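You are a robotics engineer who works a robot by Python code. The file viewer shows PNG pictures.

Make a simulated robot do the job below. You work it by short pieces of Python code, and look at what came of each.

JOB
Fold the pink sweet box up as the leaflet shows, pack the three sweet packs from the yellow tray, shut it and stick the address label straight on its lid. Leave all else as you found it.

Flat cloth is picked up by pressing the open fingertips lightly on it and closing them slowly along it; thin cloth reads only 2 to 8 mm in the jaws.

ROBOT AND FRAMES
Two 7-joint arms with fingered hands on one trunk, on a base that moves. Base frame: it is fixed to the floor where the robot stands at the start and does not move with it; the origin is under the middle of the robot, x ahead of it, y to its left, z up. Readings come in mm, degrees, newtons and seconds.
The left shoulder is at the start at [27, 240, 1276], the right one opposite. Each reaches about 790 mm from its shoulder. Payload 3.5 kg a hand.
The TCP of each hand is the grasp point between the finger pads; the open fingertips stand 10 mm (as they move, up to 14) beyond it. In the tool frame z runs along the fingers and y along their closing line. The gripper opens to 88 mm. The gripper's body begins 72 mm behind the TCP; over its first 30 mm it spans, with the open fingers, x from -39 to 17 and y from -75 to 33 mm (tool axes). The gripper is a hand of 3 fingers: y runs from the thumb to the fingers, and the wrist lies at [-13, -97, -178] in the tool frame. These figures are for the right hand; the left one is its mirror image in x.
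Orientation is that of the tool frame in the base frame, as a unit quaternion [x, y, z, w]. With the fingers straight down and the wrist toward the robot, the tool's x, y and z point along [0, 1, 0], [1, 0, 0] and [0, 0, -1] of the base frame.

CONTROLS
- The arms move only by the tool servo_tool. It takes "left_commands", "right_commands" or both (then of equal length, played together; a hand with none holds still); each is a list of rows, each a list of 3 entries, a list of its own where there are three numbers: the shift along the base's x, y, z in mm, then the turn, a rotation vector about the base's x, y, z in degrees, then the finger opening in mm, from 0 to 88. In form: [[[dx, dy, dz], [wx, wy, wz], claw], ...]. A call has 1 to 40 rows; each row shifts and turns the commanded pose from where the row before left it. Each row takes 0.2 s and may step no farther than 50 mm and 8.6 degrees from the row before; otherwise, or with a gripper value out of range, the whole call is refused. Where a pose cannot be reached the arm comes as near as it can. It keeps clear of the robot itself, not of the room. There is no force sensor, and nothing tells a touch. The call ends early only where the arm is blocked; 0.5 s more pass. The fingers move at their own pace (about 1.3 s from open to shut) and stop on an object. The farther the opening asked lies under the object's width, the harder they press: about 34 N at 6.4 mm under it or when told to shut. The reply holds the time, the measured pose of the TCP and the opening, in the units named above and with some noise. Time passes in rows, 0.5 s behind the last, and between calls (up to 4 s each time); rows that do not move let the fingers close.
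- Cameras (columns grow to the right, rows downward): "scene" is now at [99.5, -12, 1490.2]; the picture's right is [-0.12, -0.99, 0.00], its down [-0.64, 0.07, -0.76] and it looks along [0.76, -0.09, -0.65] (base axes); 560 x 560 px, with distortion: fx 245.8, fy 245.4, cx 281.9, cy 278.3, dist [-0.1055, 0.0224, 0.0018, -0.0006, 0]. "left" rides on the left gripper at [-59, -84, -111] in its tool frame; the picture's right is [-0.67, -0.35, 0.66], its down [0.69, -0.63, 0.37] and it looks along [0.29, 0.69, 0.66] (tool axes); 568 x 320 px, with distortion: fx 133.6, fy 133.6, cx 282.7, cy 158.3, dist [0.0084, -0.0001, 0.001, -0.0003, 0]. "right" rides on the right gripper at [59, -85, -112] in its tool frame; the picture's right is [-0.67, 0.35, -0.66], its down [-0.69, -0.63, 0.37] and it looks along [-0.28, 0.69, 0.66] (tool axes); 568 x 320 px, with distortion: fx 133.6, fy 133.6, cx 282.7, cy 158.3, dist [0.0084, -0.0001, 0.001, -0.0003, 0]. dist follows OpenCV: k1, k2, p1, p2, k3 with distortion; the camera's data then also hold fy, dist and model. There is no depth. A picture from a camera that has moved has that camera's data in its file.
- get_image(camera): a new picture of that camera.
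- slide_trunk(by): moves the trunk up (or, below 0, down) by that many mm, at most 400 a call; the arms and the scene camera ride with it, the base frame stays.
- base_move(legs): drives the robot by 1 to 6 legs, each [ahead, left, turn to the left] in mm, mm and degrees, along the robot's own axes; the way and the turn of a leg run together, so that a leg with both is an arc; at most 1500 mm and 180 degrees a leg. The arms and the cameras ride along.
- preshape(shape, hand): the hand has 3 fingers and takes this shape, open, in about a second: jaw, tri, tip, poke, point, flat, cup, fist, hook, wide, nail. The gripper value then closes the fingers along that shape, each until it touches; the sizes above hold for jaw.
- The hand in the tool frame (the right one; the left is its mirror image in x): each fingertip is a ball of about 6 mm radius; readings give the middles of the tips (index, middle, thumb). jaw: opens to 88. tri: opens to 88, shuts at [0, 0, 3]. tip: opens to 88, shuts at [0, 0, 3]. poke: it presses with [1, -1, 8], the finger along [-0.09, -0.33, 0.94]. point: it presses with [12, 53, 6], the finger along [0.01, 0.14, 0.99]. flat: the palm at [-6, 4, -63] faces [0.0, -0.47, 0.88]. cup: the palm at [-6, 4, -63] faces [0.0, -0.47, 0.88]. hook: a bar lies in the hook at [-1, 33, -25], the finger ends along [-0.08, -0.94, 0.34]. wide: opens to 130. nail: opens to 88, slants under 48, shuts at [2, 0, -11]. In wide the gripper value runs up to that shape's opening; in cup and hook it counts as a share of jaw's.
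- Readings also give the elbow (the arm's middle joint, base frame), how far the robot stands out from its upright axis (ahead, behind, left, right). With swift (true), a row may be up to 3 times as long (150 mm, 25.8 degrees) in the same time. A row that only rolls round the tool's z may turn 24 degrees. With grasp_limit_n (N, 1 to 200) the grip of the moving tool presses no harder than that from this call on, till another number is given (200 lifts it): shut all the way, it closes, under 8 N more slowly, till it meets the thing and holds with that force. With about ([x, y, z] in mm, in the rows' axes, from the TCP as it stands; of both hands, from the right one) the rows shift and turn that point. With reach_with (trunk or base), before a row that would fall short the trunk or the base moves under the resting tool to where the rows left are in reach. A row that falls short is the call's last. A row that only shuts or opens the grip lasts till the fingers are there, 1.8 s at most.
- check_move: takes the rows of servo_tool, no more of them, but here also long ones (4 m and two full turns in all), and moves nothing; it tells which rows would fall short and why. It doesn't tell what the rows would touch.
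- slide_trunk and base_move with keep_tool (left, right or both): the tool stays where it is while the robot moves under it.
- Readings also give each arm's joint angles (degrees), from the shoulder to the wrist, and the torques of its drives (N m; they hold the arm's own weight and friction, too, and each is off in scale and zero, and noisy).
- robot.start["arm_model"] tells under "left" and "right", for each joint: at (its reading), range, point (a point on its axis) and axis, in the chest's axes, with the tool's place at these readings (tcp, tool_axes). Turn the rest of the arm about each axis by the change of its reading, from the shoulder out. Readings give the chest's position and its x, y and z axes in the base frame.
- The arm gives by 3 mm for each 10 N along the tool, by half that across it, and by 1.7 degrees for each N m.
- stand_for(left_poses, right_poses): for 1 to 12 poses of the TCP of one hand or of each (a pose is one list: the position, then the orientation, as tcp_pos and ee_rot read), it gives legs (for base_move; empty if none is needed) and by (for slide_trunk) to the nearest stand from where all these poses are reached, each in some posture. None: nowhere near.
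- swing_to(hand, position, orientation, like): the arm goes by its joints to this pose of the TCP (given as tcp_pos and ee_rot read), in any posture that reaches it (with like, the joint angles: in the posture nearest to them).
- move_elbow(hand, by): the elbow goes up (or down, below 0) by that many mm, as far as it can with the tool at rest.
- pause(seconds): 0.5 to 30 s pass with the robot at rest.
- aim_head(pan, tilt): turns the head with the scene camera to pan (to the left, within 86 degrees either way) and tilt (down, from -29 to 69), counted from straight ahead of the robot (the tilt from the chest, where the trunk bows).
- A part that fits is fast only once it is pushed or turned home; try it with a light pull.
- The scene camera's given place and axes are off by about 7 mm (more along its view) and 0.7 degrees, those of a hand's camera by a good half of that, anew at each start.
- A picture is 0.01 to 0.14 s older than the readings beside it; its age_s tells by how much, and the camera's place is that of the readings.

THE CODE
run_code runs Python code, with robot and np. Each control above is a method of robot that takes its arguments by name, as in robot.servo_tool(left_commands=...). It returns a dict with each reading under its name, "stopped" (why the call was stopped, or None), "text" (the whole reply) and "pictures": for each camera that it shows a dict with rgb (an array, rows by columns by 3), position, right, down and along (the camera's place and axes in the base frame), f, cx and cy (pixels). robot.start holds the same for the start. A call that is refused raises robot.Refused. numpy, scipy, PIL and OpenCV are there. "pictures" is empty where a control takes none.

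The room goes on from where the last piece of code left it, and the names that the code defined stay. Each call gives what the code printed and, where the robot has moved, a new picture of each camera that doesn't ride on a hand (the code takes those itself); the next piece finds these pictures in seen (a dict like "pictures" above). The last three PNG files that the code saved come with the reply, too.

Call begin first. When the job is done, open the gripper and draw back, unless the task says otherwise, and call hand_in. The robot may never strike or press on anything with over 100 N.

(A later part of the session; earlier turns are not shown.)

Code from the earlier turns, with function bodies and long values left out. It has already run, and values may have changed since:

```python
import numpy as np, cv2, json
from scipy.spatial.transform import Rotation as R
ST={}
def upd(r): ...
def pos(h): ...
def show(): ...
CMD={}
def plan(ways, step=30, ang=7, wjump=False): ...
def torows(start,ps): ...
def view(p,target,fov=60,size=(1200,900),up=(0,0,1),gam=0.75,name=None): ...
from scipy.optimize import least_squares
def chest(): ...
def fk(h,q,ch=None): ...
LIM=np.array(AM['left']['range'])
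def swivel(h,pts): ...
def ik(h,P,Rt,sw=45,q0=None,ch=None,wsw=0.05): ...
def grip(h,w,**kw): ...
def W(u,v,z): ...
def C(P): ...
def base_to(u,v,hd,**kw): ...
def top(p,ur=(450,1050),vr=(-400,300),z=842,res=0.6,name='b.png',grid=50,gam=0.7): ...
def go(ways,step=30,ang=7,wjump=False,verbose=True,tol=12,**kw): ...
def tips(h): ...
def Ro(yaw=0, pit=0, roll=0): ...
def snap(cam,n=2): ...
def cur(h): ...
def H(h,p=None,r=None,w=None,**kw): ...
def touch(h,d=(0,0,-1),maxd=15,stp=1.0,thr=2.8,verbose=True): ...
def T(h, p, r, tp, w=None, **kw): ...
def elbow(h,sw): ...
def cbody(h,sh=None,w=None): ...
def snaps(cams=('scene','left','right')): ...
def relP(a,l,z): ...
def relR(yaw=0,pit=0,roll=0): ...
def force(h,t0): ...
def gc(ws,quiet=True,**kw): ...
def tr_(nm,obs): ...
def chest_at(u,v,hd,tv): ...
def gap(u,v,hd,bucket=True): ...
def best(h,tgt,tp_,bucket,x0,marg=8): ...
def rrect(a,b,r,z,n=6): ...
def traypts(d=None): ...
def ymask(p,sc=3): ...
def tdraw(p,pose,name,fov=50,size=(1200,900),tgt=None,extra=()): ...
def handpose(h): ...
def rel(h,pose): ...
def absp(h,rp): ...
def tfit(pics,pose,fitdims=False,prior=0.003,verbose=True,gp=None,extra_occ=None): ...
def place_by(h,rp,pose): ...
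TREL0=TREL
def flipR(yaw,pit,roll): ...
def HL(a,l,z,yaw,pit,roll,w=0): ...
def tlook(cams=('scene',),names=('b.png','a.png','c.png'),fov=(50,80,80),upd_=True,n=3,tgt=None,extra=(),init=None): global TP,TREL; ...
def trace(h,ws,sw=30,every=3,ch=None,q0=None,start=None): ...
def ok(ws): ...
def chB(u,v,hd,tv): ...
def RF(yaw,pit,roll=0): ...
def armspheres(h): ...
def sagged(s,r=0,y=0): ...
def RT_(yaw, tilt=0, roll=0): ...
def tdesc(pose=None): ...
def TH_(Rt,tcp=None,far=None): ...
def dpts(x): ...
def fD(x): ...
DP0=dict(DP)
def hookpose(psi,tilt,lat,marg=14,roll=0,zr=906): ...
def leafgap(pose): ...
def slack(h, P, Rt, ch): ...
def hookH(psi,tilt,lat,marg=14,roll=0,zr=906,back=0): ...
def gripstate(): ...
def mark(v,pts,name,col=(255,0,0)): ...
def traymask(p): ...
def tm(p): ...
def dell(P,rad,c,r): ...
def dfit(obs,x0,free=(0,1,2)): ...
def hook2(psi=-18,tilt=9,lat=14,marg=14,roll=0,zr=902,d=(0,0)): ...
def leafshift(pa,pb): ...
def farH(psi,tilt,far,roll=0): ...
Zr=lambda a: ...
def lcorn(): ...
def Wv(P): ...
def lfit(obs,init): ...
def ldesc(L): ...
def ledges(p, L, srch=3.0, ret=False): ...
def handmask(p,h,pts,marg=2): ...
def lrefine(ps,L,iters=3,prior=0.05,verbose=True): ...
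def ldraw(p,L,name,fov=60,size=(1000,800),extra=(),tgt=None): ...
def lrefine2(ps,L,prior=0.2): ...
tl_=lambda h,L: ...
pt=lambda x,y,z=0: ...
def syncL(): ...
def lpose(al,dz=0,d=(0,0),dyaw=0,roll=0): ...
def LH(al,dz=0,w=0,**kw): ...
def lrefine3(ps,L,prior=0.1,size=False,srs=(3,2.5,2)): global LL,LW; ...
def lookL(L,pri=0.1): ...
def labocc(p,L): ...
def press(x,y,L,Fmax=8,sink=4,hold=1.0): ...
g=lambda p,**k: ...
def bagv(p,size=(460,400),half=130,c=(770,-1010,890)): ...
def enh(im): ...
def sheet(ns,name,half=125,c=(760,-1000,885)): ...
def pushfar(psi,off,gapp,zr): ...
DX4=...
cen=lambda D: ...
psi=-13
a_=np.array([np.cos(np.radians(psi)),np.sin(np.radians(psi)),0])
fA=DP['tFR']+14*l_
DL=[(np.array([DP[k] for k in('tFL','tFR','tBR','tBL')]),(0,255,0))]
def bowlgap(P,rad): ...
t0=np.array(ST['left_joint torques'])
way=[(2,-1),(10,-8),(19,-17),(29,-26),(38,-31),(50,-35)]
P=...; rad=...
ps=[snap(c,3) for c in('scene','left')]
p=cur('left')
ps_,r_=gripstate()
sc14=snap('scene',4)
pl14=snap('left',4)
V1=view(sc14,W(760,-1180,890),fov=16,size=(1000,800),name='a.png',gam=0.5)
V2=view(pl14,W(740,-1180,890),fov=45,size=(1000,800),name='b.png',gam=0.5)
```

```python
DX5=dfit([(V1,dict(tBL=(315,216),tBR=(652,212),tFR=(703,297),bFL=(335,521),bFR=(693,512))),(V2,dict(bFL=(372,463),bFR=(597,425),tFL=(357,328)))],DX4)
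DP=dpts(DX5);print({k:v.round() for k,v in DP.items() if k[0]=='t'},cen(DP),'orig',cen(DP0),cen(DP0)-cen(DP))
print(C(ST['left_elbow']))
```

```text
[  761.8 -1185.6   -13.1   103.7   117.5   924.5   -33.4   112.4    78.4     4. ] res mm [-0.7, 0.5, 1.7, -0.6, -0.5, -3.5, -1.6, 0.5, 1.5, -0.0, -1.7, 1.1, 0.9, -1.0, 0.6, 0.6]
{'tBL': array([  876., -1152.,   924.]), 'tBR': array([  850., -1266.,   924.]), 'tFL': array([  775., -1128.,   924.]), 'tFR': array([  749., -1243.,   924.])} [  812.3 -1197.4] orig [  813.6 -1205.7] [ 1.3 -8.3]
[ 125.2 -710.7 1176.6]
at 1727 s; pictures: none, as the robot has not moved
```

```python
ps_,r_=gripstate();print(r_);tdesc(ps_);TREL=rel('left',ps_)
elbow('left',60)
gc([TH_(RT_(-25,-2,0),tcp=(420,-950,1130)),TH_(RT_(0,0,0),tcp=(390,-760,1060)),TH_(RT_(0,0,0),tcp=(405,-725,940))],step=20,ang=3)
print(C(ST['left_elbow']))
ps=tlook(('scene','left'),fov=(55,110,80),upd_=False);tdesc()
ps_,r_=gripstate();print(r_);tdesc(ps_)
```

```text
[-0.7  0.5 -4.2]
yaw,tilt,roll [-44.1  -3.8  -3.4] far rim mid [619.0, -1287.0, 1162.0] farL [697.0, -1199.0, 1154.0] farR [532.0, -1367.0, 1168.0] nearL [472.0, -981.0, 1133.0] nearR [307.0, -1149.0, 1147.0]
left swivel now 62 [ 0.   0.1 -1.6]
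left hand would fall short: row 2, 3 (row 2: joint 2 at its end (1 is at the shoulder); short by 174.0 mm and 21.0 degrees; another posture of the arm reaches the last pose; with reach_with the robot looks for a place from which the rows are in reach)
left fingertips at the last pose, as now bent (base frame): [[296.0, -772.0, 936.0], [296.0, -785.0, 932.0], [292.0, -777.0, 945.0]]
Traceback (most recent call last):
  File "code327", line 3, in <module>
    gc([TH_(RT_(-25,-2,0),tcp=(420,-950,1130)),TH_(RT_(0,0,0),tcp=(390,-760,1060)),TH_(RT_(0,0,0),tcp=(405,-725,940))],step=20,ang=3)
    ~~^^^^^^^^^^^^^^^^^^^^^^^^^^^^^^^^^^^^^^^^^^^^^^^^^^^^^^^^^^^^^^^^^^^^^^^^^^^^^^^^^^^^^^^^^^^^^^^^^^^^^^^^^^^^^^^^^^^^^^^^^^^^^^^
  File "code197", line 10, in gc
    print(r['text']);raise RuntimeError('check failed, not moved')
                     ^^^^^^^^^^^^^^^^^^^^^^^^^^^^^^^^^^^^^^^^^^^^^
RuntimeError: check failed, not moved
at 1730 s; pictures: scene
```

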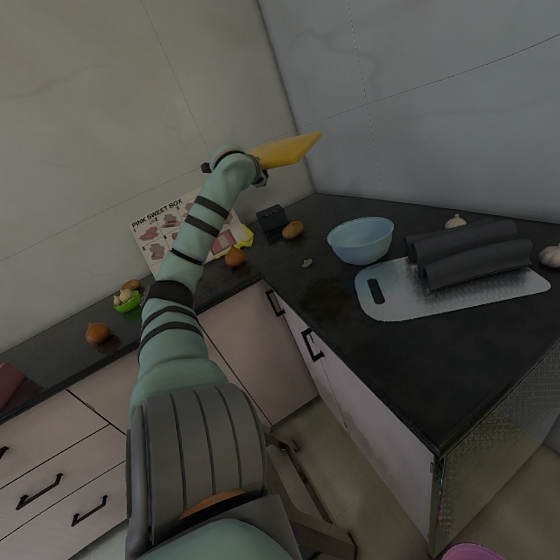

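```python
print(ST['left_joint angles'],LIM.tolist())
end=[TH_(RT_(0,0,0),tcp=(405,-725,940)),TH_(RT_(0,0,0),tcp=(415,-725,866))]
opts={'a':[TH_(RT_(-30,0,0),tcp=(450,-1050,1020)),TH_(RT_(-15,0,0),tcp=(420,-880,1010))],
'b':[TH_(RT_(-40,-2,0),tcp=(400,-950,1160)),TH_(RT_(-20,0,0),tcp=(400,-800,1100))],
'c':[TH_(RT_(-35,-2,0),tcp=(540,-1090,1160)),TH_(RT_(-20,0,0),tcp=(480,-900,1200)),TH_(RT_(0,0,0),tcp=(400,-760,1100))],
'd':[TH_(RT_(-42,0,0),tcp=(380,-1000,1010)),TH_(RT_(-20,0,0),tcp=(380,-830,1000))]}
for k,w_ in opts.items(): print(k,ok(w_+end))
```

```text
[166.0, 129.0, -110.7, 90.2, 59.3, -74.7, -117.9] [[-66.0, 170.0], [-23.0, 147.0], [-147.0, 147.0], [2.0, 144.0], [-164.0, 164.0], [-164.0, 164.0], [-172.0, 172.0]]
a left hand would fall short: row 2, 3, 4 (row 2: joint 2 at its end (1 is at the shoulder); short by 39.0 mm and 3.0 degrees; anoth
b left hand would fall short: row 2, 3, 4 (row 2: joint 2 at its end (1 is at the shoulder); short by 160.0 mm and 20.0 degrees; ano
c left hand would fall short: row 3, 4, 5 (row 3: joint 1, 2 at its end (1 is at the shoulder); short by 107.0 mm and 12.0 degrees; 
d left hand would fall short: row 2, 3, 4 (row 2: joint 2 at its end (1 is at the shoulder); short by 170.0 mm and 21.0 degrees; ano
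at 1730 s; pictures: scene
```

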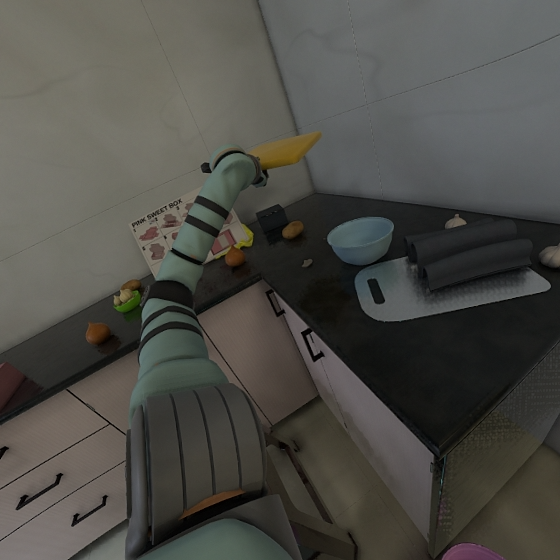

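```python
upd(robot.move_elbow(hand='left',by=170));print(ST['left_joint angles'],C(ST['left_elbow']),C(pos('left')),ST['left_width'])
for k,w_ in opts.items(): print(k,ok(w_+end))
print(gripstate()[1])
```

```text
[49.5, 141.1, -49.8, 88.7, 68.3, -32.5, -90.1] [ 113.1 -715.4 1184.3] [  419.  -1088.8  1159.2] 6.6
a left hand would fall short: row 2, 3, 4 (row 2: joint 2 at its end (1 is at the shoulder); short by 38.0 mm and 3.0 degrees; anoth
b left hand would fall short: row 2, 3, 4 (row 2: joint 2 at its end (1 is at the shoulder); short by 160.0 mm and 20.0 degrees; ano
c left hand would fall short: row 3, 4, 5 (row 3: joint 1, 2 at its end (1 is at the shoulder); short by 108.0 mm and 11.0 degrees; 
d left hand would fall short: row 2, 3, 4 (row 2: joint 2 at its end (1 is at the shoulder); short by 170.0 mm and 21.0 degrees; ano
[0.8 6.6 5.4]
at 1732 s; pictures: scene
```

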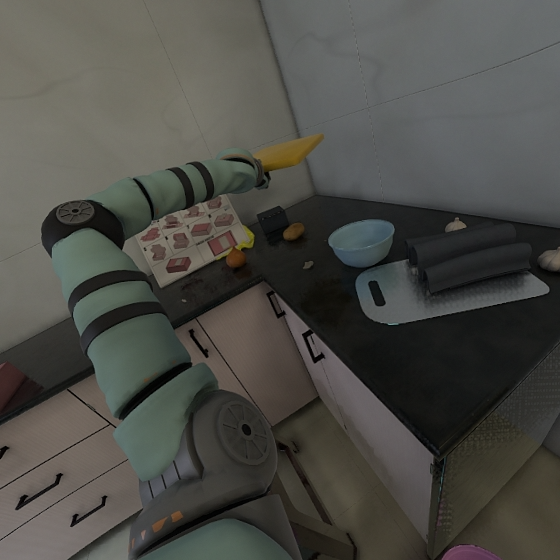

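```python
ps_,r_=gripstate();TREL=rel('left',ps_);tdesc(ps_)
ch=chest();q=np.array(ST['left_joint angles'],float);P0=pos('left').copy();R0=CMD['left'][1]
QS=[]
for q2 in (131,121,111,101,91,82):
    def f(x):
        p,M,pts,_=fk('left',x,ch)
        return np.r_[0.15*(p-P0),200*R.from_matrix(M@R0.as_matrix().T).as_rotvec(),3*(x[1]-q2),0.25*(x-q)]
    s=least_squares(f,q,bounds=(LIM[:,0]+5,LIM[:,1]-5));q=s.x;p,M,pts,_=fk('left',q,ch);QS.append((q.copy(),p.copy()))
    print(q.round(),C(p).round(),'rot %.1f'%np.degrees(R.from_matrix(M@R0.as_matrix().T).magnitude()),'elb',C(pts[3]).round(),'sw %.0f'%swivel('left',pts))
qq=[np.array(ST['left_joint angles'],float)]+[x[0] for x in QS]
for a,b in zip(qq,qq[1:]):
    p,M,_,_=fk('left',(a+b)/2,ch);print('mid',C(p).round(),'%.1f'%np.degrees(R.from_matrix(M@R0.as_matrix().T).magnitude()))
```

```text
yaw,tilt,roll [-48.2  -3.6   4.5] far rim mid [606.0, -1302.0, 1161.0] farL [690.0, -1219.0, 1170.0] farR [515.0, -1377.0, 1151.0] nearL [481.0, -986.0, 1150.0] nearR [306.0, -1143.0, 1132.0]
[ 59. 131. -48.  84.  68. -42. -96.] [  429. -1111.  1152.] rot 0.1 elb [ 151. -733. 1149.] sw 116
[  70.  122.  -47.   78.   68.  -51. -104.] [  433. -1136.  1160.] rot 0.2 elb [ 172. -758. 1114.] sw 102
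[  77.  112.  -41.   70.   67.  -59. -113.] [  439. -1161.  1177.] rot 0.3 elb [ 181. -796. 1088.] sw 88
[  74.  102.  -23.   61.   62.  -65. -123.] [  446. -1175.  1194.] rot 0.5 elb [ 181. -835. 1064.] sw 70
[  62.   91.   10.   63.   52.  -76. -131.] [  445. -1163.  1197.] rot 0.4 elb [ 182. -856. 1023.] sw 47
[  50.   82.   35.   75.   47.  -87. -135.] [  437. -1128.  1181.] rot 0.2 elb [ 185. -857.  972.] sw 31
mid [  426. -1098.  1156.] 0.3
mid [  433. -1122.  1156.] 0.4
mid [  436. -1148.  1171.] 0.4
mid [  439. -1170.  1192.] 0.7
mid [  437. -1178.  1202.] 0.9
mid [  434. -1155.  1190.] 0.9
at 1732 s; pictures: none, as the robot has not moved
```

```python
for q_,p_ in QS:
    r=upd(robot.swing_to(hand='left',position=list(map(float,p_)),orientation=R0.as_quat().tolist(),like=q_.tolist()))
    print(np.round(ST['left_joint angles']).astype(int).tolist(),C(pos('left')).round(),ST['left_width'],r['stopped'])
    if np.abs(np.array(ST['left_joint angles'])-q_).max()>25: break
syncL()
ps_,r_=gripstate();print(r_);tdesc(ps_);TREL=rel('left',ps_)
end=[TH_(RT_(0,0,0),tcp=(405,-725,940)),TH_(RT_(0,0,0),tcp=(415,-725,866))]
print(ok([TH_(RT_(-25,-2,0),tcp=(420,-950,1130)),TH_(RT_(0,0,0),tcp=(390,-760,1060))]+end))
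```

```text
[56, 133, -47, 84, 69, -40, -96] [  430. -1111.  1152.] 6.6 None
[64, 123, -44, 78, 69, -49, -104] [  432. -1136.  1160.] 6.6 None
[71, 113, -36, 69, 68, -57, -114] [  439. -1161.  1179.] 6.5 None
[73, 102, -21, 60, 63, -65, -125] [  447. -1175.  1194.] 6.4 None
[9, 140, -23, 58, 104, -25, -118] [  446. -1163.  1197.] 6.4 None
[-0.4  0.5 -2.6]
yaw,tilt,roll [-49.4  -3.6   2. ] far rim mid [627.0, -1380.0, 1199.0] farL [713.0, -1299.0, 1203.0] farR [534.0, -1453.0, 1195.0] nearL [509.0, -1061.0, 1183.0] nearR [330.0, -1215.0, 1175.0]
OK
at 1739 s; pictures: scene
```

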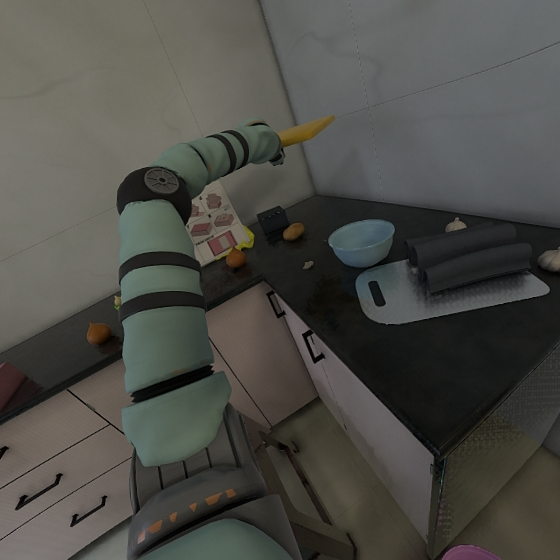

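```python
gc([TH_(RT_(-25,-2,0),tcp=(420,-950,1130))],step=15,ang=2);print(C(ST['left_elbow']))
ps_,r_=gripstate();print(r_);tdesc(ps_);TREL=rel('left',ps_)
gc([TH_(RT_(0,0,0),tcp=(390,-760,1060)),TH_(RT_(0,0,0),tcp=(400,-725,945))],step=15,ang=2);print(C(ST['left_elbow']))
ps=tlook(('scene','left'),fov=(55,110,80),upd_=False);tdesc()
ps_,r_=gripstate();print(r_);tdesc(ps_)
```

```text
left at [ 418.9 -949.9 1129.1] err [-1.1  0.1 -0.9] rot err 0.5 w 6.0 sw 111 q [82, 146, -68, 107, 68, -72, -72]
[ 121.2 -636.6 1145.8]
[ 0.7  1.7 -1.3]
yaw,tilt,roll [-27.3  -3.   -0.8] far rim mid [673.0, -1081.0, 1127.0] farL [722.0, -973.0, 1125.0] farR [614.0, -1183.0, 1129.0] nearL [444.0, -830.0, 1109.0] nearR [335.0, -1039.0, 1112.0]
left hand would fall short: row 1, 2 (row 1: joint 2 at its end (1 is at the shoulder); short by 142.0 mm and 19.0 degrees; another posture of the arm reaches the last pose; with reach_with the robot looks for a place from which the rows are in reach)
left fingertips at the last pose, as now bent (base frame): [[289.0, -771.0, 940.0], [292.0, -787.0, 938.0], [287.0, -776.0, 950.0]]
Traceback (most recent call last):
  File "code332", line 3, in <module>
    gc([TH_(RT_(0,0,0),tcp=(390,-760,1060)),TH_(RT_(0,0,0),tcp=(400,-725,945))],step=15,ang=2);print(C(ST['left_elbow']))
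    ~~^^^^^^^^^^^^^^^^^^^^^^^^^^^^^^^^^^^^^^^^^^^^^^^^^^^^^^^^^^^^^^^^^^^^^^^^^^^^^^^^^^^^^^^^
  File "code197", line 10, in gc
    print(r['text']);raise RuntimeError('check failed, not moved')
                     ^^^^^^^^^^^^^^^^^^^^^^^^^^^^^^^^^^^^^^^^^^^^^
RuntimeError: check failed, not moved
at 1743 s; pictures: scene
```

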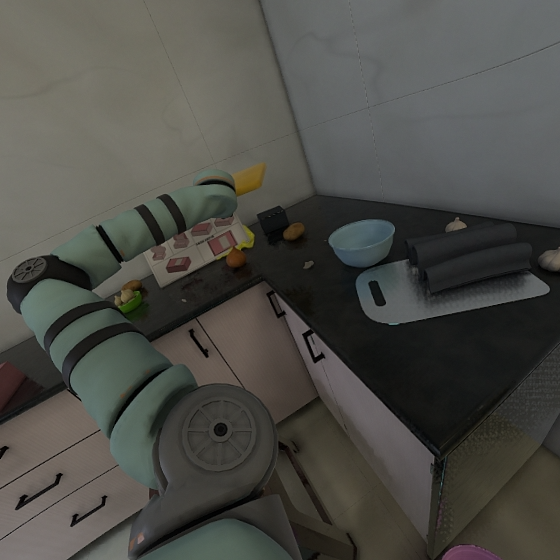

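```python
ch=chest();q=np.array(ST['left_joint angles'],float);P0=W(440,-1020,1120);R0=TH_(RT_(-30,-2,0),tcp=(440,-1020,1120))['left'][1]
QS=[]
for q2,q1 in ((138,72),(128,62),(118,52),(108,42),(99,34),(90,26)):
    def f(x):
        p,M,pts,_=fk('left',x,ch)
        return np.r_[0.15*(p-P0),200*R.from_matrix(M@R0.as_matrix().T).as_rotvec(),3*(x[1]-q2),0.5*(x[0]-q1),0.15*(x-q)]
    s=least_squares(f,q,bounds=(LIM[:,0]+5,LIM[:,1]-5));q=s.x;p,M,pts,_=fk('left',q,ch);QS.append((q.copy(),p.copy()))
    print(q.round(),C(p).round(),'rot %.1f'%np.degrees(R.from_matrix(M@R0.as_matrix().T).magnitude()),'elb',C(pts[3]).round(),'sw %.0f'%swivel('left',pts))
```

```text
Traceback (most recent call last):
  File "code333", line 7, in <module>
    s=least_squares(f,q,bounds=(LIM[:,0]+5,LIM[:,1]-5));q=s.x;p,M,pts,_=fk('left',q,ch);QS.append((q.copy(),p.copy()))
ValueError: Initial guess is outside of provided bounds
at 1743 s; pictures: none, as the robot has not moved
```

```python
q=np.array(ST['left_joint angles'],float);QS=[]
for q2,q1 in ((138,72),(128,62),(118,52),(108,42),(99,34),(90,26)):
    def f(x):
        p,M,pts,_=fk('left',x,ch)
        return np.r_[0.15*(p-P0),200*R.from_matrix(M@R0.as_matrix().T).as_rotvec(),3*(x[1]-q2),0.5*(x[0]-q1),0.15*(x-q)]
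    s=least_squares(f,np.clip(q,LIM[:,0]+6,LIM[:,1]-6),bounds=(LIM[:,0]+5,LIM[:,1]-5));q=s.x;p,M,pts,_=fk('left',q,ch);QS.append((q.copy(),p.copy()))
    print(q.round(),C(p).round(),'rot %.1f'%np.degrees(R.from_matrix(M@R0.as_matrix().T).magnitude()),'elb',C(pts[3]).round(),'sw %.0f'%swivel('left',pts))
```

```text
[ 72. 138. -62.  99.  68. -69. -73.] [  434. -1006.  1119.] rot 0.1 elb [ 144. -689. 1149.] sw 115
[ 66. 128. -53.  88.  68. -71. -75.] [  449. -1051.  1118.] rot 0.2 elb [ 162. -734. 1133.] sw 113
[ 57. 119. -38.  77.  66. -75. -82.] [  462. -1089.  1126.] rot 0.4 elb [ 174. -776. 1108.] sw 105
[ 44. 108.  -9.  68.  61. -82. -91.] [  468. -1105.  1144.] rot 0.5 elb [ 184. -805. 1073.] sw 88
[ 31.  99.  21.  71.  53. -92. -98.] [  461. -1088.  1154.] rot 0.5 elb [ 194. -808. 1032.] sw 68
[  22.   90.   41.   81.   49. -100. -102.] [  451. -1056.  1145.] rot 0.3 elb [ 201. -797.  988.] sw 55
at 1743 s; pictures: none, as the robot has not moved
```

```python
for q_,p_ in QS:
    r=upd(robot.swing_to(hand='left',position=list(map(float,p_)),orientation=R0.as_quat().tolist(),like=q_.tolist()))
    print(np.round(ST['left_joint angles']).astype(int).tolist(),C(pos('left')).round(),ST['left_width'],r['stopped'])
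    if np.abs(np.array(ST['left_joint angles'])-q_).max()>25: break
syncL()
ps_,r_=gripstate();print(r_);tdesc(ps_);TREL=rel('left',ps_)
end=[TH_(RT_(0,0,0),tcp=(405,-725,940)),TH_(RT_(0,0,0),tcp=(415,-725,866))]
print(ok([TH_(RT_(-20,-1,0),tcp=(420,-900,1050)),TH_(RT_(0,0,0),tcp=(395,-750,1000))]+end))
```

```text
[69, 138, -60, 98, 68, -67, -73] [  434. -1007.  1118.] 6.1 None
[64, 129, -52, 88, 68, -70, -76] [  450. -1050.  1118.] 6.2 None
[60, 119, -40, 77, 66, -73, -83] [  462. -1089.  1127.] 6.2 None
[43, 109, -8, 67, 61, -80, -92] [  468. -1106.  1144.] 6.3 None
[17, 140, -29, 70, 86, -50, -81] [  460. -1088.  1153.] 6.6 None
[0.5 1.3 5.1]
yaw,tilt,roll [-29.2  -1.3   5.2] far rim mid [710.0, -1227.0, 1142.0] farL [763.0, -1122.0, 1153.0] farR [648.0, -1327.0, 1131.0] nearL [489.0, -969.0, 1146.0] nearR [374.0, -1174.0, 1124.0]
left hand would fall short: row 1, 2, 3, 4 (row 1: joint 2 at its end (1 is at the shoulder); short by 17.0 mm and 1.0 degrees; an
at 1750 s; pictures: scene
```

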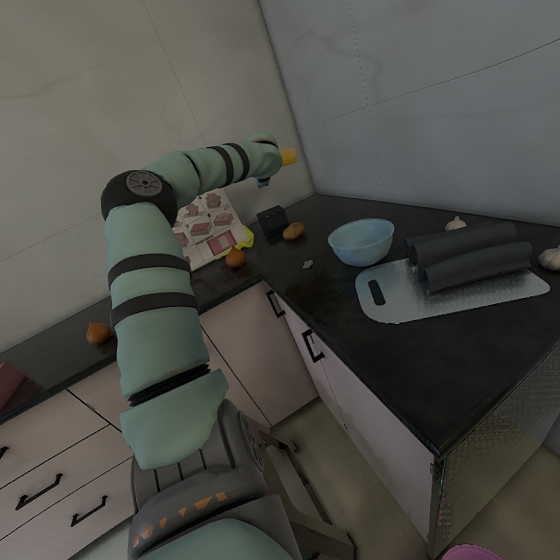

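```python
def okrows(ws,step,ang):
    pl=plan(ws,step,ang,False)['left']
    if len(pl)>40: return 'long %d'%len(pl)
    t=robot.check_move(left_commands=torows(CMD['left'],pl))['text']
    return ('OK %d'%len(pl)) if 'short' not in t else t[:110]
fin=[TH_(RT_(0,0,0),tcp=(400,-728,945))]
cands={'low':[TH_(RT_(-30,2,0),tcp=(490,-1090,1000)),TH_(RT_(-15,0,0),tcp=(440,-880,1000))],
'lowR':[TH_(RT_(-35,2,0),tcp=(480,-1130,1010)),TH_(RT_(-35,0,0),tcp=(400,-980,1000)),TH_(RT_(-15,0,0),tcp=(400,-830,1000))],
'left':[TH_(RT_(-30,-2,0),tcp=(500,-900,1170)),TH_(RT_(-20,0,0),tcp=(430,-750,1100))],
'dir':[TH_(RT_(-25,-2,0),tcp=(420,-950,1130)),TH_(RT_(0,0,0),tcp=(390,-760,1060))],
'yawR':[TH_(RT_(-55,0,0),tcp=(450,-1080,1040)),TH_(RT_(-40,0,0),tcp=(400,-880,1010))]}
for k,w_ in cands.items(): print(k,okrows(w_+fin,22,3.5))
```

```text
low left hand would fall short: row 19, 20, 21, 22, 23, 24, 25, 26 (row 19: joint 2 at its end (1 is at the should
lowR left hand would fall short: row 17, 18, 19, 20, 21, 22, 23, 24, 25, 26, 27, 28 (row 17: joint 2 at its end (1 
left left hand would fall short: row 13, 14, 15, 16, 17, 18, 19, 20, 21, 22, 23, 24, 25, 26 (row 13: joint 1, 2 at 
dir left hand would fall short: row 11, 12, 13, 14, 15, 16, 17, 18, 19, 20, 21, 22, 23 (row 11: joint 2 at its end
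yawR left hand would fall short: row 13, 14, 15, 16, 17, 18, 19, 20, 21, 22, 23, 24, 25, 26, 28 (row 13: joint 2 at
at 1750 s; pictures: scene
```

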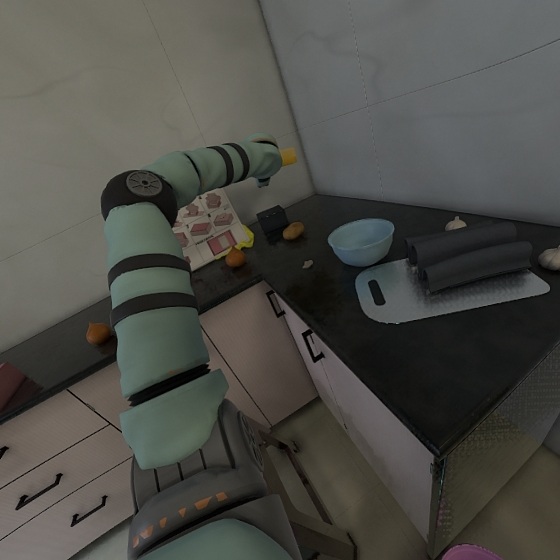

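```python
ch=chest();qc=np.array(ST['left_joint angles'],float);pc_,Mc,ptsc,_=fk('left',qc,ch);print(swivel('left',ptsc))
def sweep(dP,verbose=False):
    q=ik('left',pc_+W(*dP),R.from_matrix(Mc),swivel('left',ptsc),q0=qc,ch=ch,wsw=0.3)[2];out=[]
    for sw in np.arange(swivel('left',ptsc),44,-6):
        def f(x):
            p,M,pts,_=fk('left',x,ch)
            return np.r_[p-pc_-W(*dP),200*R.from_matrix(M@Mc.T).as_rotvec(),1.0*(swivel('left',pts)-sw),0.05*(x-q)]
        q=least_squares(f,np.clip(q,LIM[:,0]+2.1,LIM[:,1]-2.1),bounds=(LIM[:,0]+2,LIM[:,1]-2),max_nfev=30).x;out.append(q[:3].round().astype(int).tolist())
    return out
for dP in [(0,0,0),(-10,10,0),(10,-10,0),(0,-20,0),(0,20,0)]: print(dP,sweep(dP)[::2])
```

```text
144.01943888845068
(0, 0, 0) [[17, 140, -29], [24, 134, -25], [32, 128, -23], [43, 122, -24], [66, 116, -37], [125, 114, -89], [168, 116, -126], [168, 117, -124], [168, 118, -123]]
(-10, 10, 0) [[22, 142, -33], [30, 136, -30], [39, 130, -30], [53, 124, -33], [77, 119, -48], [124, 116, -87], [168, 118, -123], [168, 119, -122], [168, 120, -121]]
(10, -10, 0) [[11, 138, -24], [16, 132, -18], [22, 126, -13], [28, 120, -9], [36, 114, -7], [33, 108, 6], [40, 101, 9], [45, 95, 14], [51, 89, 19]]
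(0, -20, 0) [[9, 138, -21], [13, 132, -15], [17, 126, -8], [20, 120, 0], [11, 114, 18], [-64, 112, 101], [-64, 113, 102], [-64, 114, 103], [-64, 114, 104]]
(0, 20, 0) [[23, 141, -36], [32, 136, -34], [42, 130, -34], [57, 125, -38], [81, 120, -53], [122, 118, -85], [168, 119, -122], [168, 120, -121], [168, 121, -119]]
at 1750 s; pictures: none, as the robot has not moved
```

```python
q_,p_=QS[3]
r=upd(robot.swing_to(hand='left',position=list(map(float,p_)),orientation=R0.as_quat().tolist(),like=q_.tolist()));syncL()
print(np.round(ST['left_joint angles']).astype(int).tolist(),C(pos('left')).round(),C(ST['left_elbow']))
if abs(ST['left_joint angles'][1]-109)<5:
    for i in range(3):
        upd(robot.move_elbow(hand='left',by=-40));print(np.round(ST['left_joint angles']).astype(int).tolist(),C(pos('left')).round(),C(ST['left_elbow']))
        if ST['left_joint angles'][1]>108: break
ps_,r_=gripstate();print(r_);tdesc(ps_);TREL=rel('left',ps_)
fin=[TH_(RT_(0,0,0),tcp=(400,-728,945))]
cands={'low':[TH_(RT_(-25,0,0),tcp=(440,-980,1020)),TH_(RT_(-10,0,0),tcp=(410,-820,1000))],'dir':[TH_(RT_(-20,-1,0),tcp=(420,-900,1080)),TH_(RT_(0,0,0),tcp=(390,-760,1020))]}
for k,w_ in cands.items(): print(k,okrows(w_+fin,20,3))
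```

```text
[9, 137, -22, 65, 86, -51, -82] [  468. -1105.  1143.] [ 114.9 -814.7 1176.2]
[-0.5  0.9 -2. ]
yaw,tilt,roll [-30.8  -1.1   3.6] far rim mid [711.0, -1252.0, 1132.0] farL [767.0, -1148.0, 1140.0] farR [646.0, -1351.0, 1125.0] nearL [497.0, -988.0, 1133.0] nearR [377.0, -1190.0, 1118.0]
low OK 24
dir OK 24
at 1751 s; pictures: scene
```

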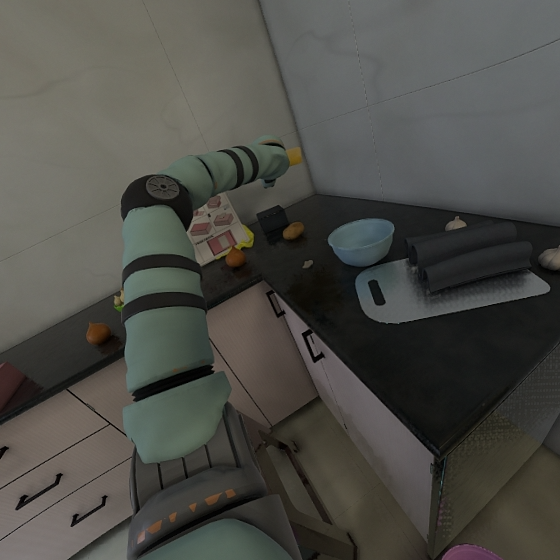

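```python
try:
    go(cands['dir']+fin,step=20,ang=3)
except RuntimeError as e:
    CMD['left'][2]=0;print(e,ST['left_joint angles'])
print(C(ST['left_elbow']))
ps=tlook(('scene','left'),fov=(55,110,80),upd_=False);tdesc()
ps_,r_=gripstate();print(r_);tdesc(ps_)
```

```text
left at [ 399.2 -727.   945.6] err [-0.8  1.   0.6] rot err 0.3 w 5.5 sw 35 q [-8, 35, 78, 128, 32, -116, -96]
[  94.8 -618.1  772.9]
tray t [ 522.  -735.3  954. ] euler ZYX [ -93.7   -4.8 -178.6] res 0.27 n [95, 88] 
sag [-19.6  18.9  -2.4] tips in tray [[-5.1, 122.2, 8.5], [8.5, 116.8, 11.3], [-0.9, 124.0, 0.5]] zmin 921
yaw,tilt,roll [-3.6 -1.4 -4.8] far rim mid [685.0, -747.0, 939.0] farL [687.0, -629.0, 929.0] farR [671.0, -864.0, 949.0] nearL [373.0, -610.0, 921.0] nearR [358.0, -844.0, 941.0]
[ 0.2  3.4 -6.1]
yaw,tilt,roll [-5.4 -2.  -4.2] far rim mid [684.0, -755.0, 940.0] farL [690.0, -637.0, 931.0] farR [667.0, -871.0, 949.0] nearL [377.0, -608.0, 921.0] nearR [355.0, -842.0, 938.0]
at 1757 s; pictures: scene, b.png, a.png
```

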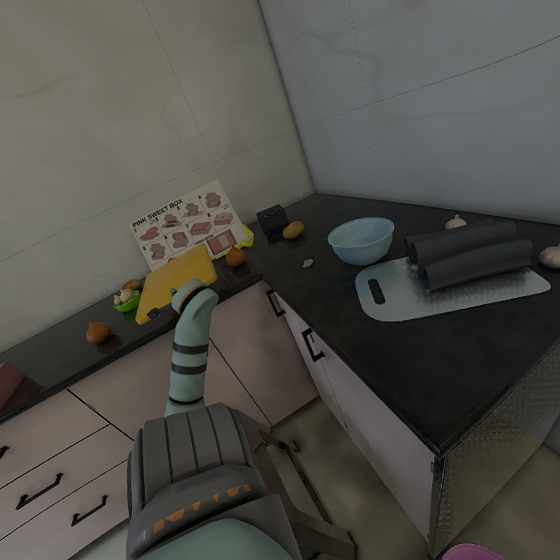

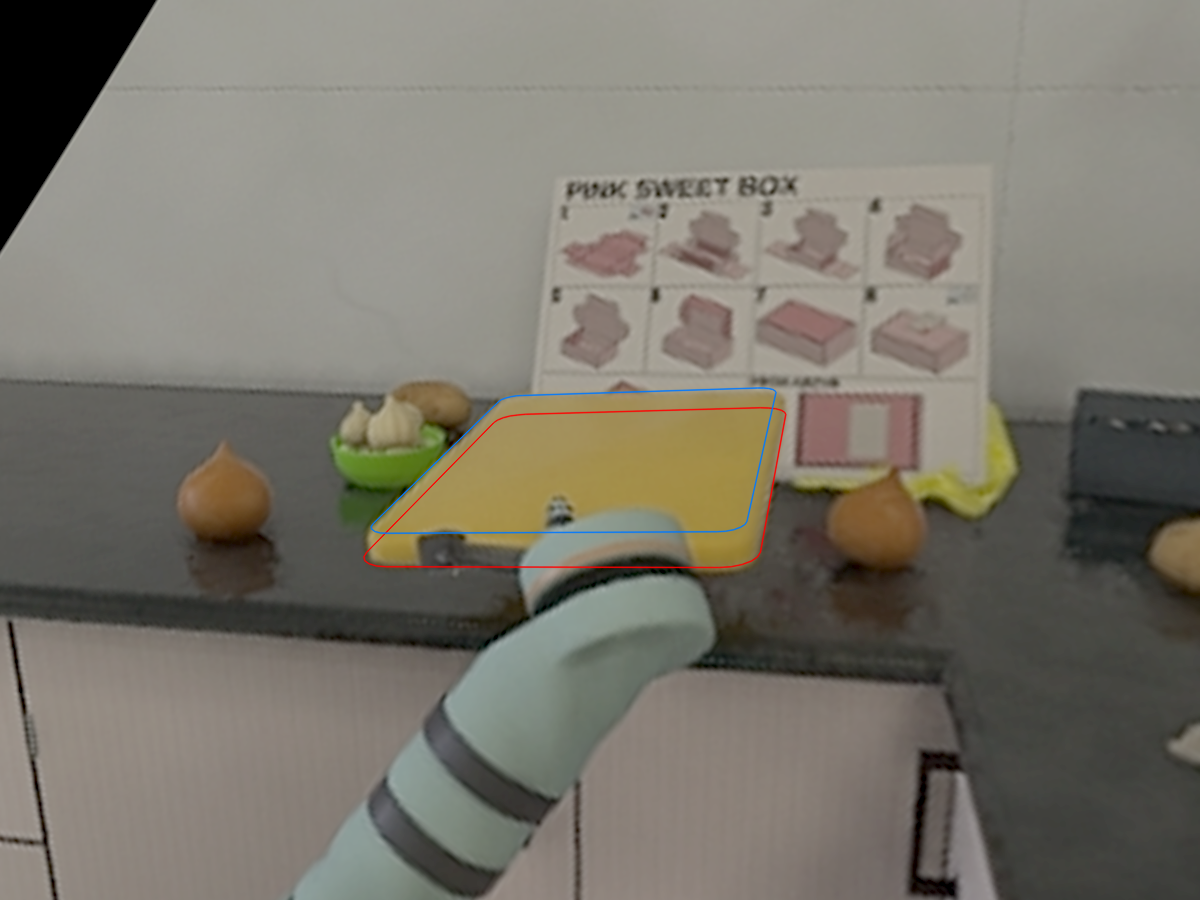

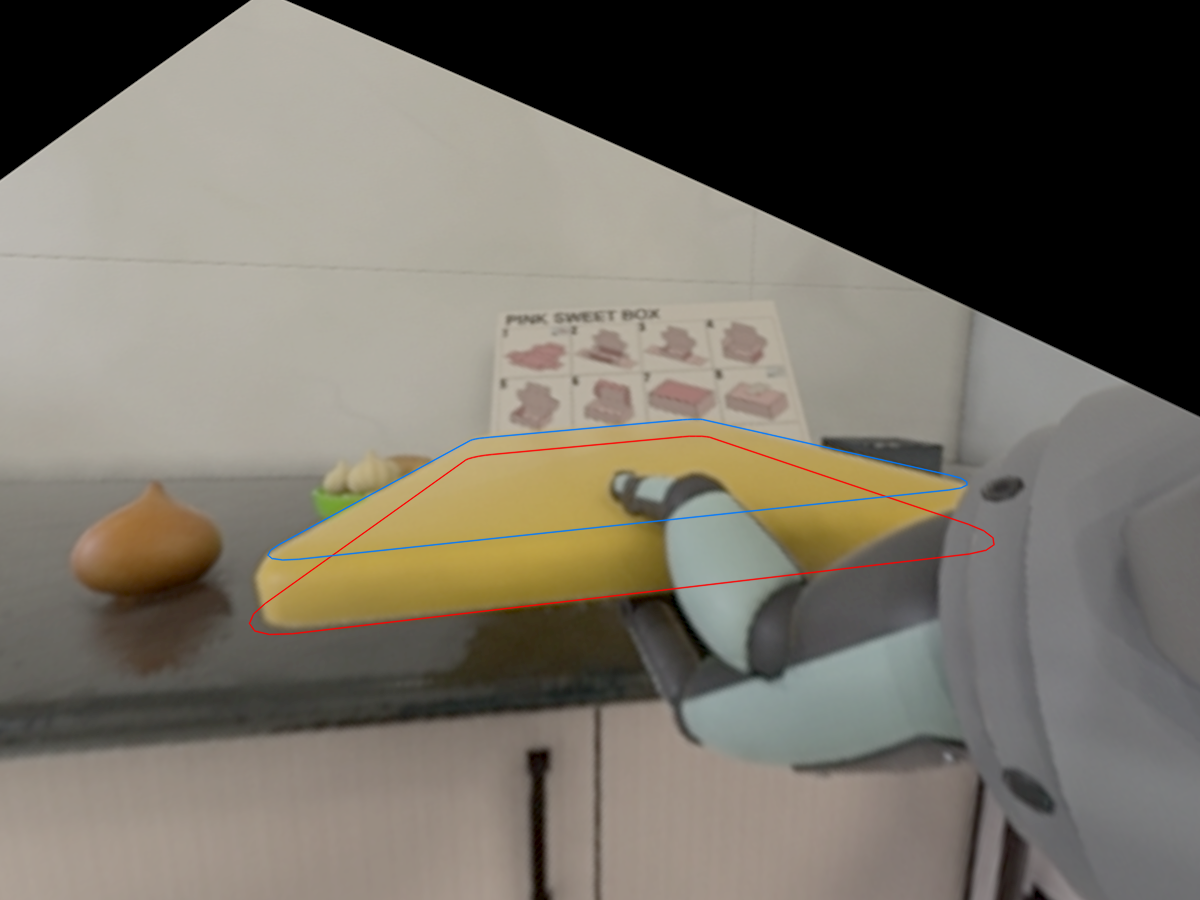

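```python
import inspect
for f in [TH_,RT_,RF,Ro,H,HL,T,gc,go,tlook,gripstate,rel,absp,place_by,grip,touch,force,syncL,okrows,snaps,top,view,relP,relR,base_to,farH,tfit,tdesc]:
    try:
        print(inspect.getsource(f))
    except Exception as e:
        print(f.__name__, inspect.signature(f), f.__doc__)
show()
```

```text
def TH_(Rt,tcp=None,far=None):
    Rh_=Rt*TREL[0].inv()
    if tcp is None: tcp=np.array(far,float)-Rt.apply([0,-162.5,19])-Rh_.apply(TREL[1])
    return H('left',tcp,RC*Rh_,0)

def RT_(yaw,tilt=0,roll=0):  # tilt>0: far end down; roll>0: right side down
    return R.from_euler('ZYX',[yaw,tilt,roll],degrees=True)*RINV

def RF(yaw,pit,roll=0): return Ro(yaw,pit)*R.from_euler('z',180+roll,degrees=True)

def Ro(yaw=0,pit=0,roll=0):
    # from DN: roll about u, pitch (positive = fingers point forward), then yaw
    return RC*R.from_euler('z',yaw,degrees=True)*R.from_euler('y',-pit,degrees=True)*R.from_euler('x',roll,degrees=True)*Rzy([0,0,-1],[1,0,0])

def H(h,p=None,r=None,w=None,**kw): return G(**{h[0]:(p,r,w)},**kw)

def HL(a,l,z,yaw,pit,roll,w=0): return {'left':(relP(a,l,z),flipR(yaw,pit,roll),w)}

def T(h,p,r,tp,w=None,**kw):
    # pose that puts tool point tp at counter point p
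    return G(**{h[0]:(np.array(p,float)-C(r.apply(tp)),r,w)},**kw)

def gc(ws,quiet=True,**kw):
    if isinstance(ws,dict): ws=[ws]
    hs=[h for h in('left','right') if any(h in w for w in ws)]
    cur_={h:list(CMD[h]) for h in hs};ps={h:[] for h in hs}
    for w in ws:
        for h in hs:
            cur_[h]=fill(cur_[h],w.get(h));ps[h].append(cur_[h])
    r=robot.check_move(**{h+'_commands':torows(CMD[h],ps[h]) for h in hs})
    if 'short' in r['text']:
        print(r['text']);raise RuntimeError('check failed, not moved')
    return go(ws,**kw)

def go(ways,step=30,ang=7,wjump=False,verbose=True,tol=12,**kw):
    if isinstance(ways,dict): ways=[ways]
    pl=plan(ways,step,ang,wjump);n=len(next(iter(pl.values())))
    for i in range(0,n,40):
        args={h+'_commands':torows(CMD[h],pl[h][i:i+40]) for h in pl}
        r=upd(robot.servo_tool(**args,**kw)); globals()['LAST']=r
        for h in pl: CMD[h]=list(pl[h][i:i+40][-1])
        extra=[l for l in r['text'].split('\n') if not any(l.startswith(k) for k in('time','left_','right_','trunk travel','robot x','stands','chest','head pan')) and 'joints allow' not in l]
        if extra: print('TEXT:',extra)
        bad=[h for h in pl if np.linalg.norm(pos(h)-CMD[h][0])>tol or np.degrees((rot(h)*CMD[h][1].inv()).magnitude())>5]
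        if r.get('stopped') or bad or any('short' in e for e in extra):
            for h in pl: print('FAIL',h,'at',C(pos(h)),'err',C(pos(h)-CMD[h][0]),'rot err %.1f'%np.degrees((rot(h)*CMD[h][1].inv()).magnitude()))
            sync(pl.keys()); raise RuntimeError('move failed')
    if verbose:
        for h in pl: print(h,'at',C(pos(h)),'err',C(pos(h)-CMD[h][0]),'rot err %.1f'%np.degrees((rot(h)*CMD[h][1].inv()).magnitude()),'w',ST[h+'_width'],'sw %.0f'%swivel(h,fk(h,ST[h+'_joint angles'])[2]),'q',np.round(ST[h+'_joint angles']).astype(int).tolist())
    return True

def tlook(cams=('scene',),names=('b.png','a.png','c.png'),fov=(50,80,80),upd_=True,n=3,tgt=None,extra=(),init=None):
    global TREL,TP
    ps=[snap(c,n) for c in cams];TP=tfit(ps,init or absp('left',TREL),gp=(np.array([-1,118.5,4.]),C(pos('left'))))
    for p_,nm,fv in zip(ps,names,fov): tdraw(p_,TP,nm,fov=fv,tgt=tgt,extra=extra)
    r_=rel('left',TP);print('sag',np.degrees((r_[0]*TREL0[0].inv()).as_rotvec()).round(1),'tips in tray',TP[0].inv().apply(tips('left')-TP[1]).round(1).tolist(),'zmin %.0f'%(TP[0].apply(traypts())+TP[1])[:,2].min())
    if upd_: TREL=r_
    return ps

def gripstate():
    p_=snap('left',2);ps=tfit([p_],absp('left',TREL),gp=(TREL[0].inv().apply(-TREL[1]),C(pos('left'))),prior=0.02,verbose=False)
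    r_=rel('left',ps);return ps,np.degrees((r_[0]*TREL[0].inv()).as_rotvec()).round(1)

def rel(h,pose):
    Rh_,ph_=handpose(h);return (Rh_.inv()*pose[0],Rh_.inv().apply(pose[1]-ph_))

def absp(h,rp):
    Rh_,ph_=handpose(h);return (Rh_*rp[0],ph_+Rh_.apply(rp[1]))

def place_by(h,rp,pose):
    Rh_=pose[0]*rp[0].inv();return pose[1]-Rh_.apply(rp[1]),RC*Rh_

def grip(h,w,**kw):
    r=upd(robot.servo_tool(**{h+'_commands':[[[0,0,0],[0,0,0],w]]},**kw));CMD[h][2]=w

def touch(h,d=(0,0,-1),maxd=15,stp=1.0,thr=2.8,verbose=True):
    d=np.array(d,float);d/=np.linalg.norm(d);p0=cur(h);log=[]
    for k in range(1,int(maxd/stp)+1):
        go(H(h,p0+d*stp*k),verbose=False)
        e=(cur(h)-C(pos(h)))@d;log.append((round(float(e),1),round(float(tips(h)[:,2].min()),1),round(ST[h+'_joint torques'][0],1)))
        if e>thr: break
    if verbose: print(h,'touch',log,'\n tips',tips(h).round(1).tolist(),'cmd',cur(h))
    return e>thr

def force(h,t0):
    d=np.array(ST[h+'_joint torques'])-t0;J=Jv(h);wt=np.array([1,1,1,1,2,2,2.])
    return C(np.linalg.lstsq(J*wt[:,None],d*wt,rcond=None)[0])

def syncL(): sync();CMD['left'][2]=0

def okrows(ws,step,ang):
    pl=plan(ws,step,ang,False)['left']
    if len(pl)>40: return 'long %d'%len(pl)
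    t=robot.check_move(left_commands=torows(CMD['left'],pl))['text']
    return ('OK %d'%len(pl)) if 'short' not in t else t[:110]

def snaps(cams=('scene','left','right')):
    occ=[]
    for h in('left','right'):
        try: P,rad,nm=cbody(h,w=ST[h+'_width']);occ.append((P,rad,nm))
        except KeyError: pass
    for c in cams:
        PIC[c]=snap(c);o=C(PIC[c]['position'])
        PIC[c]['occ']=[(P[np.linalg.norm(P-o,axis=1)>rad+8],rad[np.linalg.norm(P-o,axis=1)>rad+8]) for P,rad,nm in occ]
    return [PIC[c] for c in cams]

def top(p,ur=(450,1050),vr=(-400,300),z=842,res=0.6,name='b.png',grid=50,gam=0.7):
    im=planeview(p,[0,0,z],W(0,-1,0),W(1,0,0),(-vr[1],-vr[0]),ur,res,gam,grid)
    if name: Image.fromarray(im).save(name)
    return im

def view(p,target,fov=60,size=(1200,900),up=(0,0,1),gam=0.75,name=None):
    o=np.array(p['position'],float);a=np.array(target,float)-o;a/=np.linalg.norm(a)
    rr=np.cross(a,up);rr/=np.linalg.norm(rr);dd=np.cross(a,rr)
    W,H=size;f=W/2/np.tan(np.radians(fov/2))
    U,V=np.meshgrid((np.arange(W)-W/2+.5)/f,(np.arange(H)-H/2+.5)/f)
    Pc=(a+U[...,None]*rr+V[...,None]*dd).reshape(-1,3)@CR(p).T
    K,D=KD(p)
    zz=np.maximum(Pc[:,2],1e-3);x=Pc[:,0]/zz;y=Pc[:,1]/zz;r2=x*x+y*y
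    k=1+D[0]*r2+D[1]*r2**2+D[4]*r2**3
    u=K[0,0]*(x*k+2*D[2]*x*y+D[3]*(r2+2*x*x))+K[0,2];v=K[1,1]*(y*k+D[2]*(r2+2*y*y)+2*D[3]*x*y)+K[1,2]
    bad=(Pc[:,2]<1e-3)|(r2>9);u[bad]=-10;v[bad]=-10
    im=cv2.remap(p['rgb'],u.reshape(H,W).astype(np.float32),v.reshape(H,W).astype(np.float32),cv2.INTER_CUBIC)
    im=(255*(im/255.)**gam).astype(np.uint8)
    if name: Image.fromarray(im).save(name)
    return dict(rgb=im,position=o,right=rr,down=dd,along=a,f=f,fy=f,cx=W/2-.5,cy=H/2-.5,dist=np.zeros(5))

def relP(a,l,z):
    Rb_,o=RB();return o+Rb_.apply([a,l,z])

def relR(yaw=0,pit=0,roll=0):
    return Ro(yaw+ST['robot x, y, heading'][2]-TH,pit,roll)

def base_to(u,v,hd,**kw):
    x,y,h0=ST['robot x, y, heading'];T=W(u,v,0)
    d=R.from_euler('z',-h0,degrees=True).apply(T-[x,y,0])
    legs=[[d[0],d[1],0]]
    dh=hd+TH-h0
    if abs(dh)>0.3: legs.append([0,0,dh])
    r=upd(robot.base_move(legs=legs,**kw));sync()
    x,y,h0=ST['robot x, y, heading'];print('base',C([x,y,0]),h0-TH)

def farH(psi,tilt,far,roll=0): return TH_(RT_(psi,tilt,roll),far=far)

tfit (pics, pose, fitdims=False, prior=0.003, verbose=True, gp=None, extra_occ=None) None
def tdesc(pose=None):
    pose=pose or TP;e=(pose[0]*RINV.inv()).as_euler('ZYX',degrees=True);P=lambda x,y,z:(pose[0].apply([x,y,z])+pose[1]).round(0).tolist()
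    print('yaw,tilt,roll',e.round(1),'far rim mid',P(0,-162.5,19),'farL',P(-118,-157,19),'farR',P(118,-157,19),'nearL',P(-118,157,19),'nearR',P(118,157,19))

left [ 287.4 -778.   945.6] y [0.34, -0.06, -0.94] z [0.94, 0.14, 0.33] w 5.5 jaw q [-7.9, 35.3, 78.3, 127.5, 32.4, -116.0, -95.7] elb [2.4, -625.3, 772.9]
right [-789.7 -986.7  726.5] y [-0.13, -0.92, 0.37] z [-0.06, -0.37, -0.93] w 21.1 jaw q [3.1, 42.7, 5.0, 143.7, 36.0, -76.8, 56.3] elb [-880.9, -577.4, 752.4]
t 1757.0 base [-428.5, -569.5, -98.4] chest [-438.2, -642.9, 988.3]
at 1757 s; pictures: none, as the robot has not moved
```

```python
TREL=rel('left',TP)
ps=tlook(('scene','left'),fov=(60,100),names=('b.png','a.png'))
tdesc()
print(TREL[0].as_euler('ZYX',degrees=True),TREL[1],TREL0[0].as_euler('ZYX',degrees=True),TREL0[1])
```

```text
tray t [ 521.8 -735.3  954. ] euler ZYX [ -93.7   -4.8 -178.7] res 0.29 n [95, 88] 
sag [-19.6  18.9  -2.4] tips in tray [[-5.3, 122.0, 8.6], [8.4, 116.6, 11.3], [-1.1, 123.8, 0.6]] zmin 921
yaw,tilt,roll [-3.6 -1.3 -4.8] far rim mid [684.0, -747.0, 939.0] farL [686.0, -629.0, 929.0] farR [671.0, -864.0, 949.0] nearL [373.0, -610.0, 921.0] nearR [358.0, -845.0, 941.0]
[  -5.3   17.5 -110.4] [ 39.8  34.2 111.4] [  0.1  -0.7 -89.8] [ -0.3  -8.1 118.4]
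at 1757 s; pictures: b.png, a.png
```

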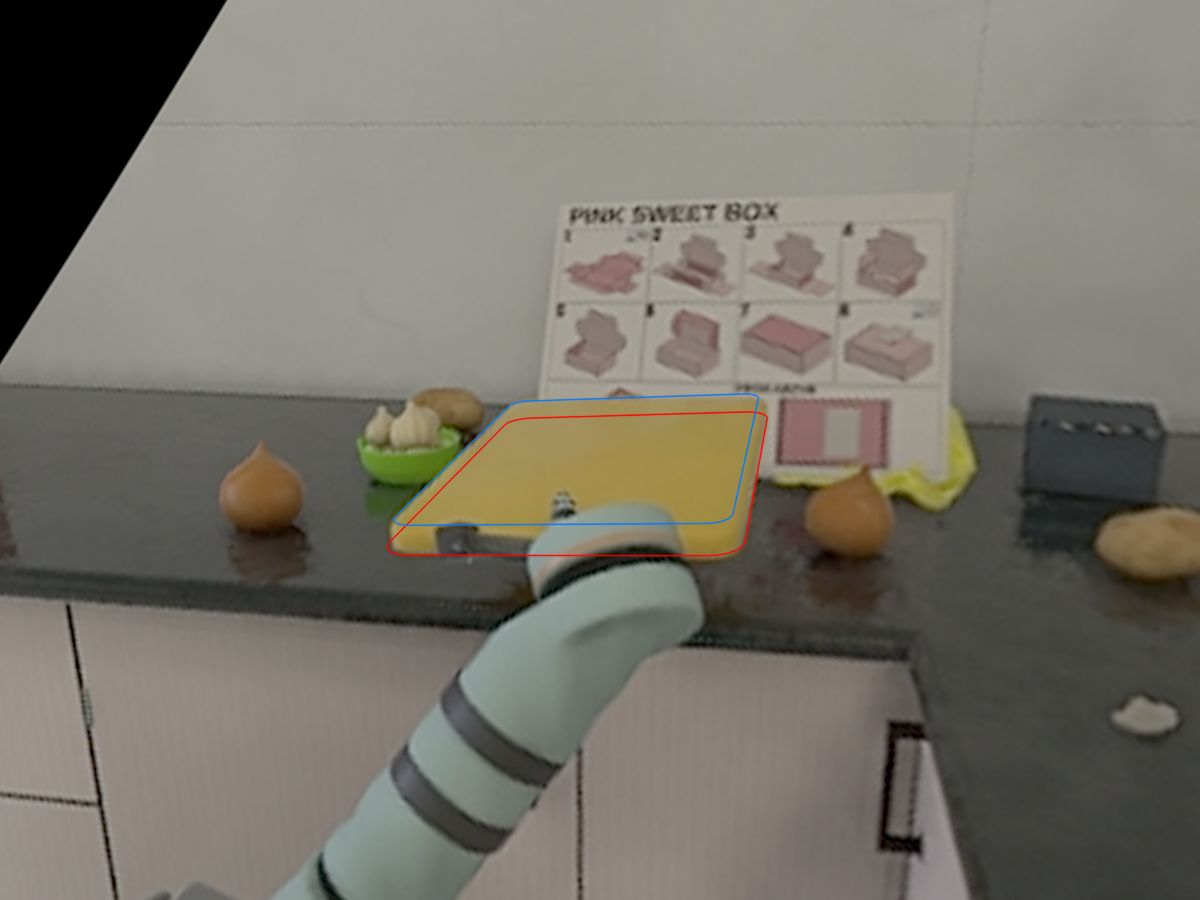

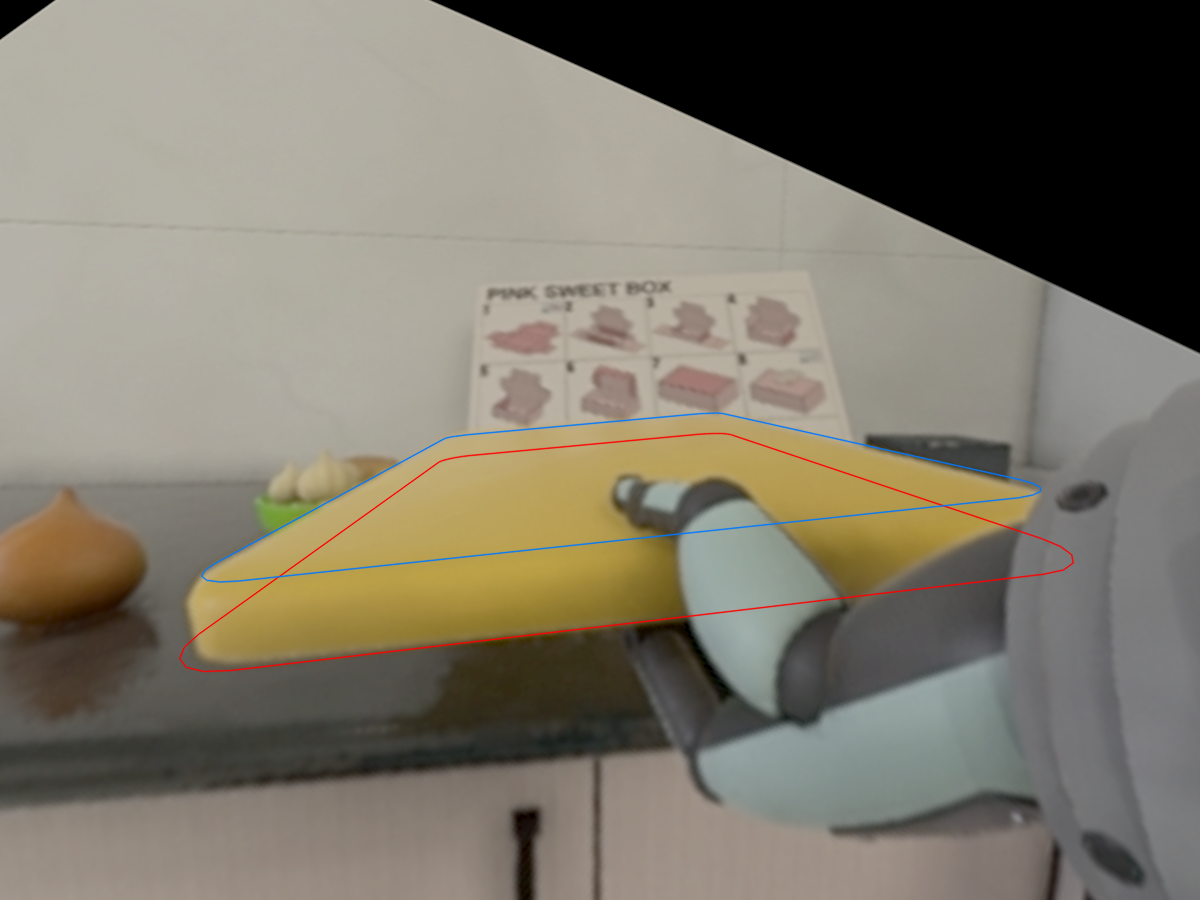

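```python
syncL()
w=TH_(RT_(0,0,0),tcp=(410,-725,905))
print(C(w['left'][0]) if False else '', okrows([w],8,2))
gc([w],step=8,ang=2)
ps=tlook(('scene','left'),fov=(60,100),names=('b.png','a.png'))
tdesc()
```

```text
OK 6
left at [ 409.5 -724.2  905.7] err [-0.5  0.8  0.7] rot err 0.2 w 6.1 sw 40 q [-10, 33, 71, 123, 24, -112, -93]
tray t [ 532.2 -725.9  907.2] euler ZYX [ -89.9    0.1 -179.9] res 0.40 n [91, 83] 
sag [-19.6  18.8  -2.1] tips in tray [[-5.9, 121.7, 4.4], [7.7, 116.3, 7.1], [-1.7, 123.4, -3.6]] zmin 888
yaw,tilt,roll [ 0.1 -0.1  0.1] far rim mid [695.0, -726.0, 889.0] farL [689.0, -608.0, 889.0] farR [689.0, -844.0, 888.0] nearL [375.0, -608.0, 888.0] nearR [375.0, -844.0, 888.0]
at 1759 s; pictures: scene, b.png, a.png
```

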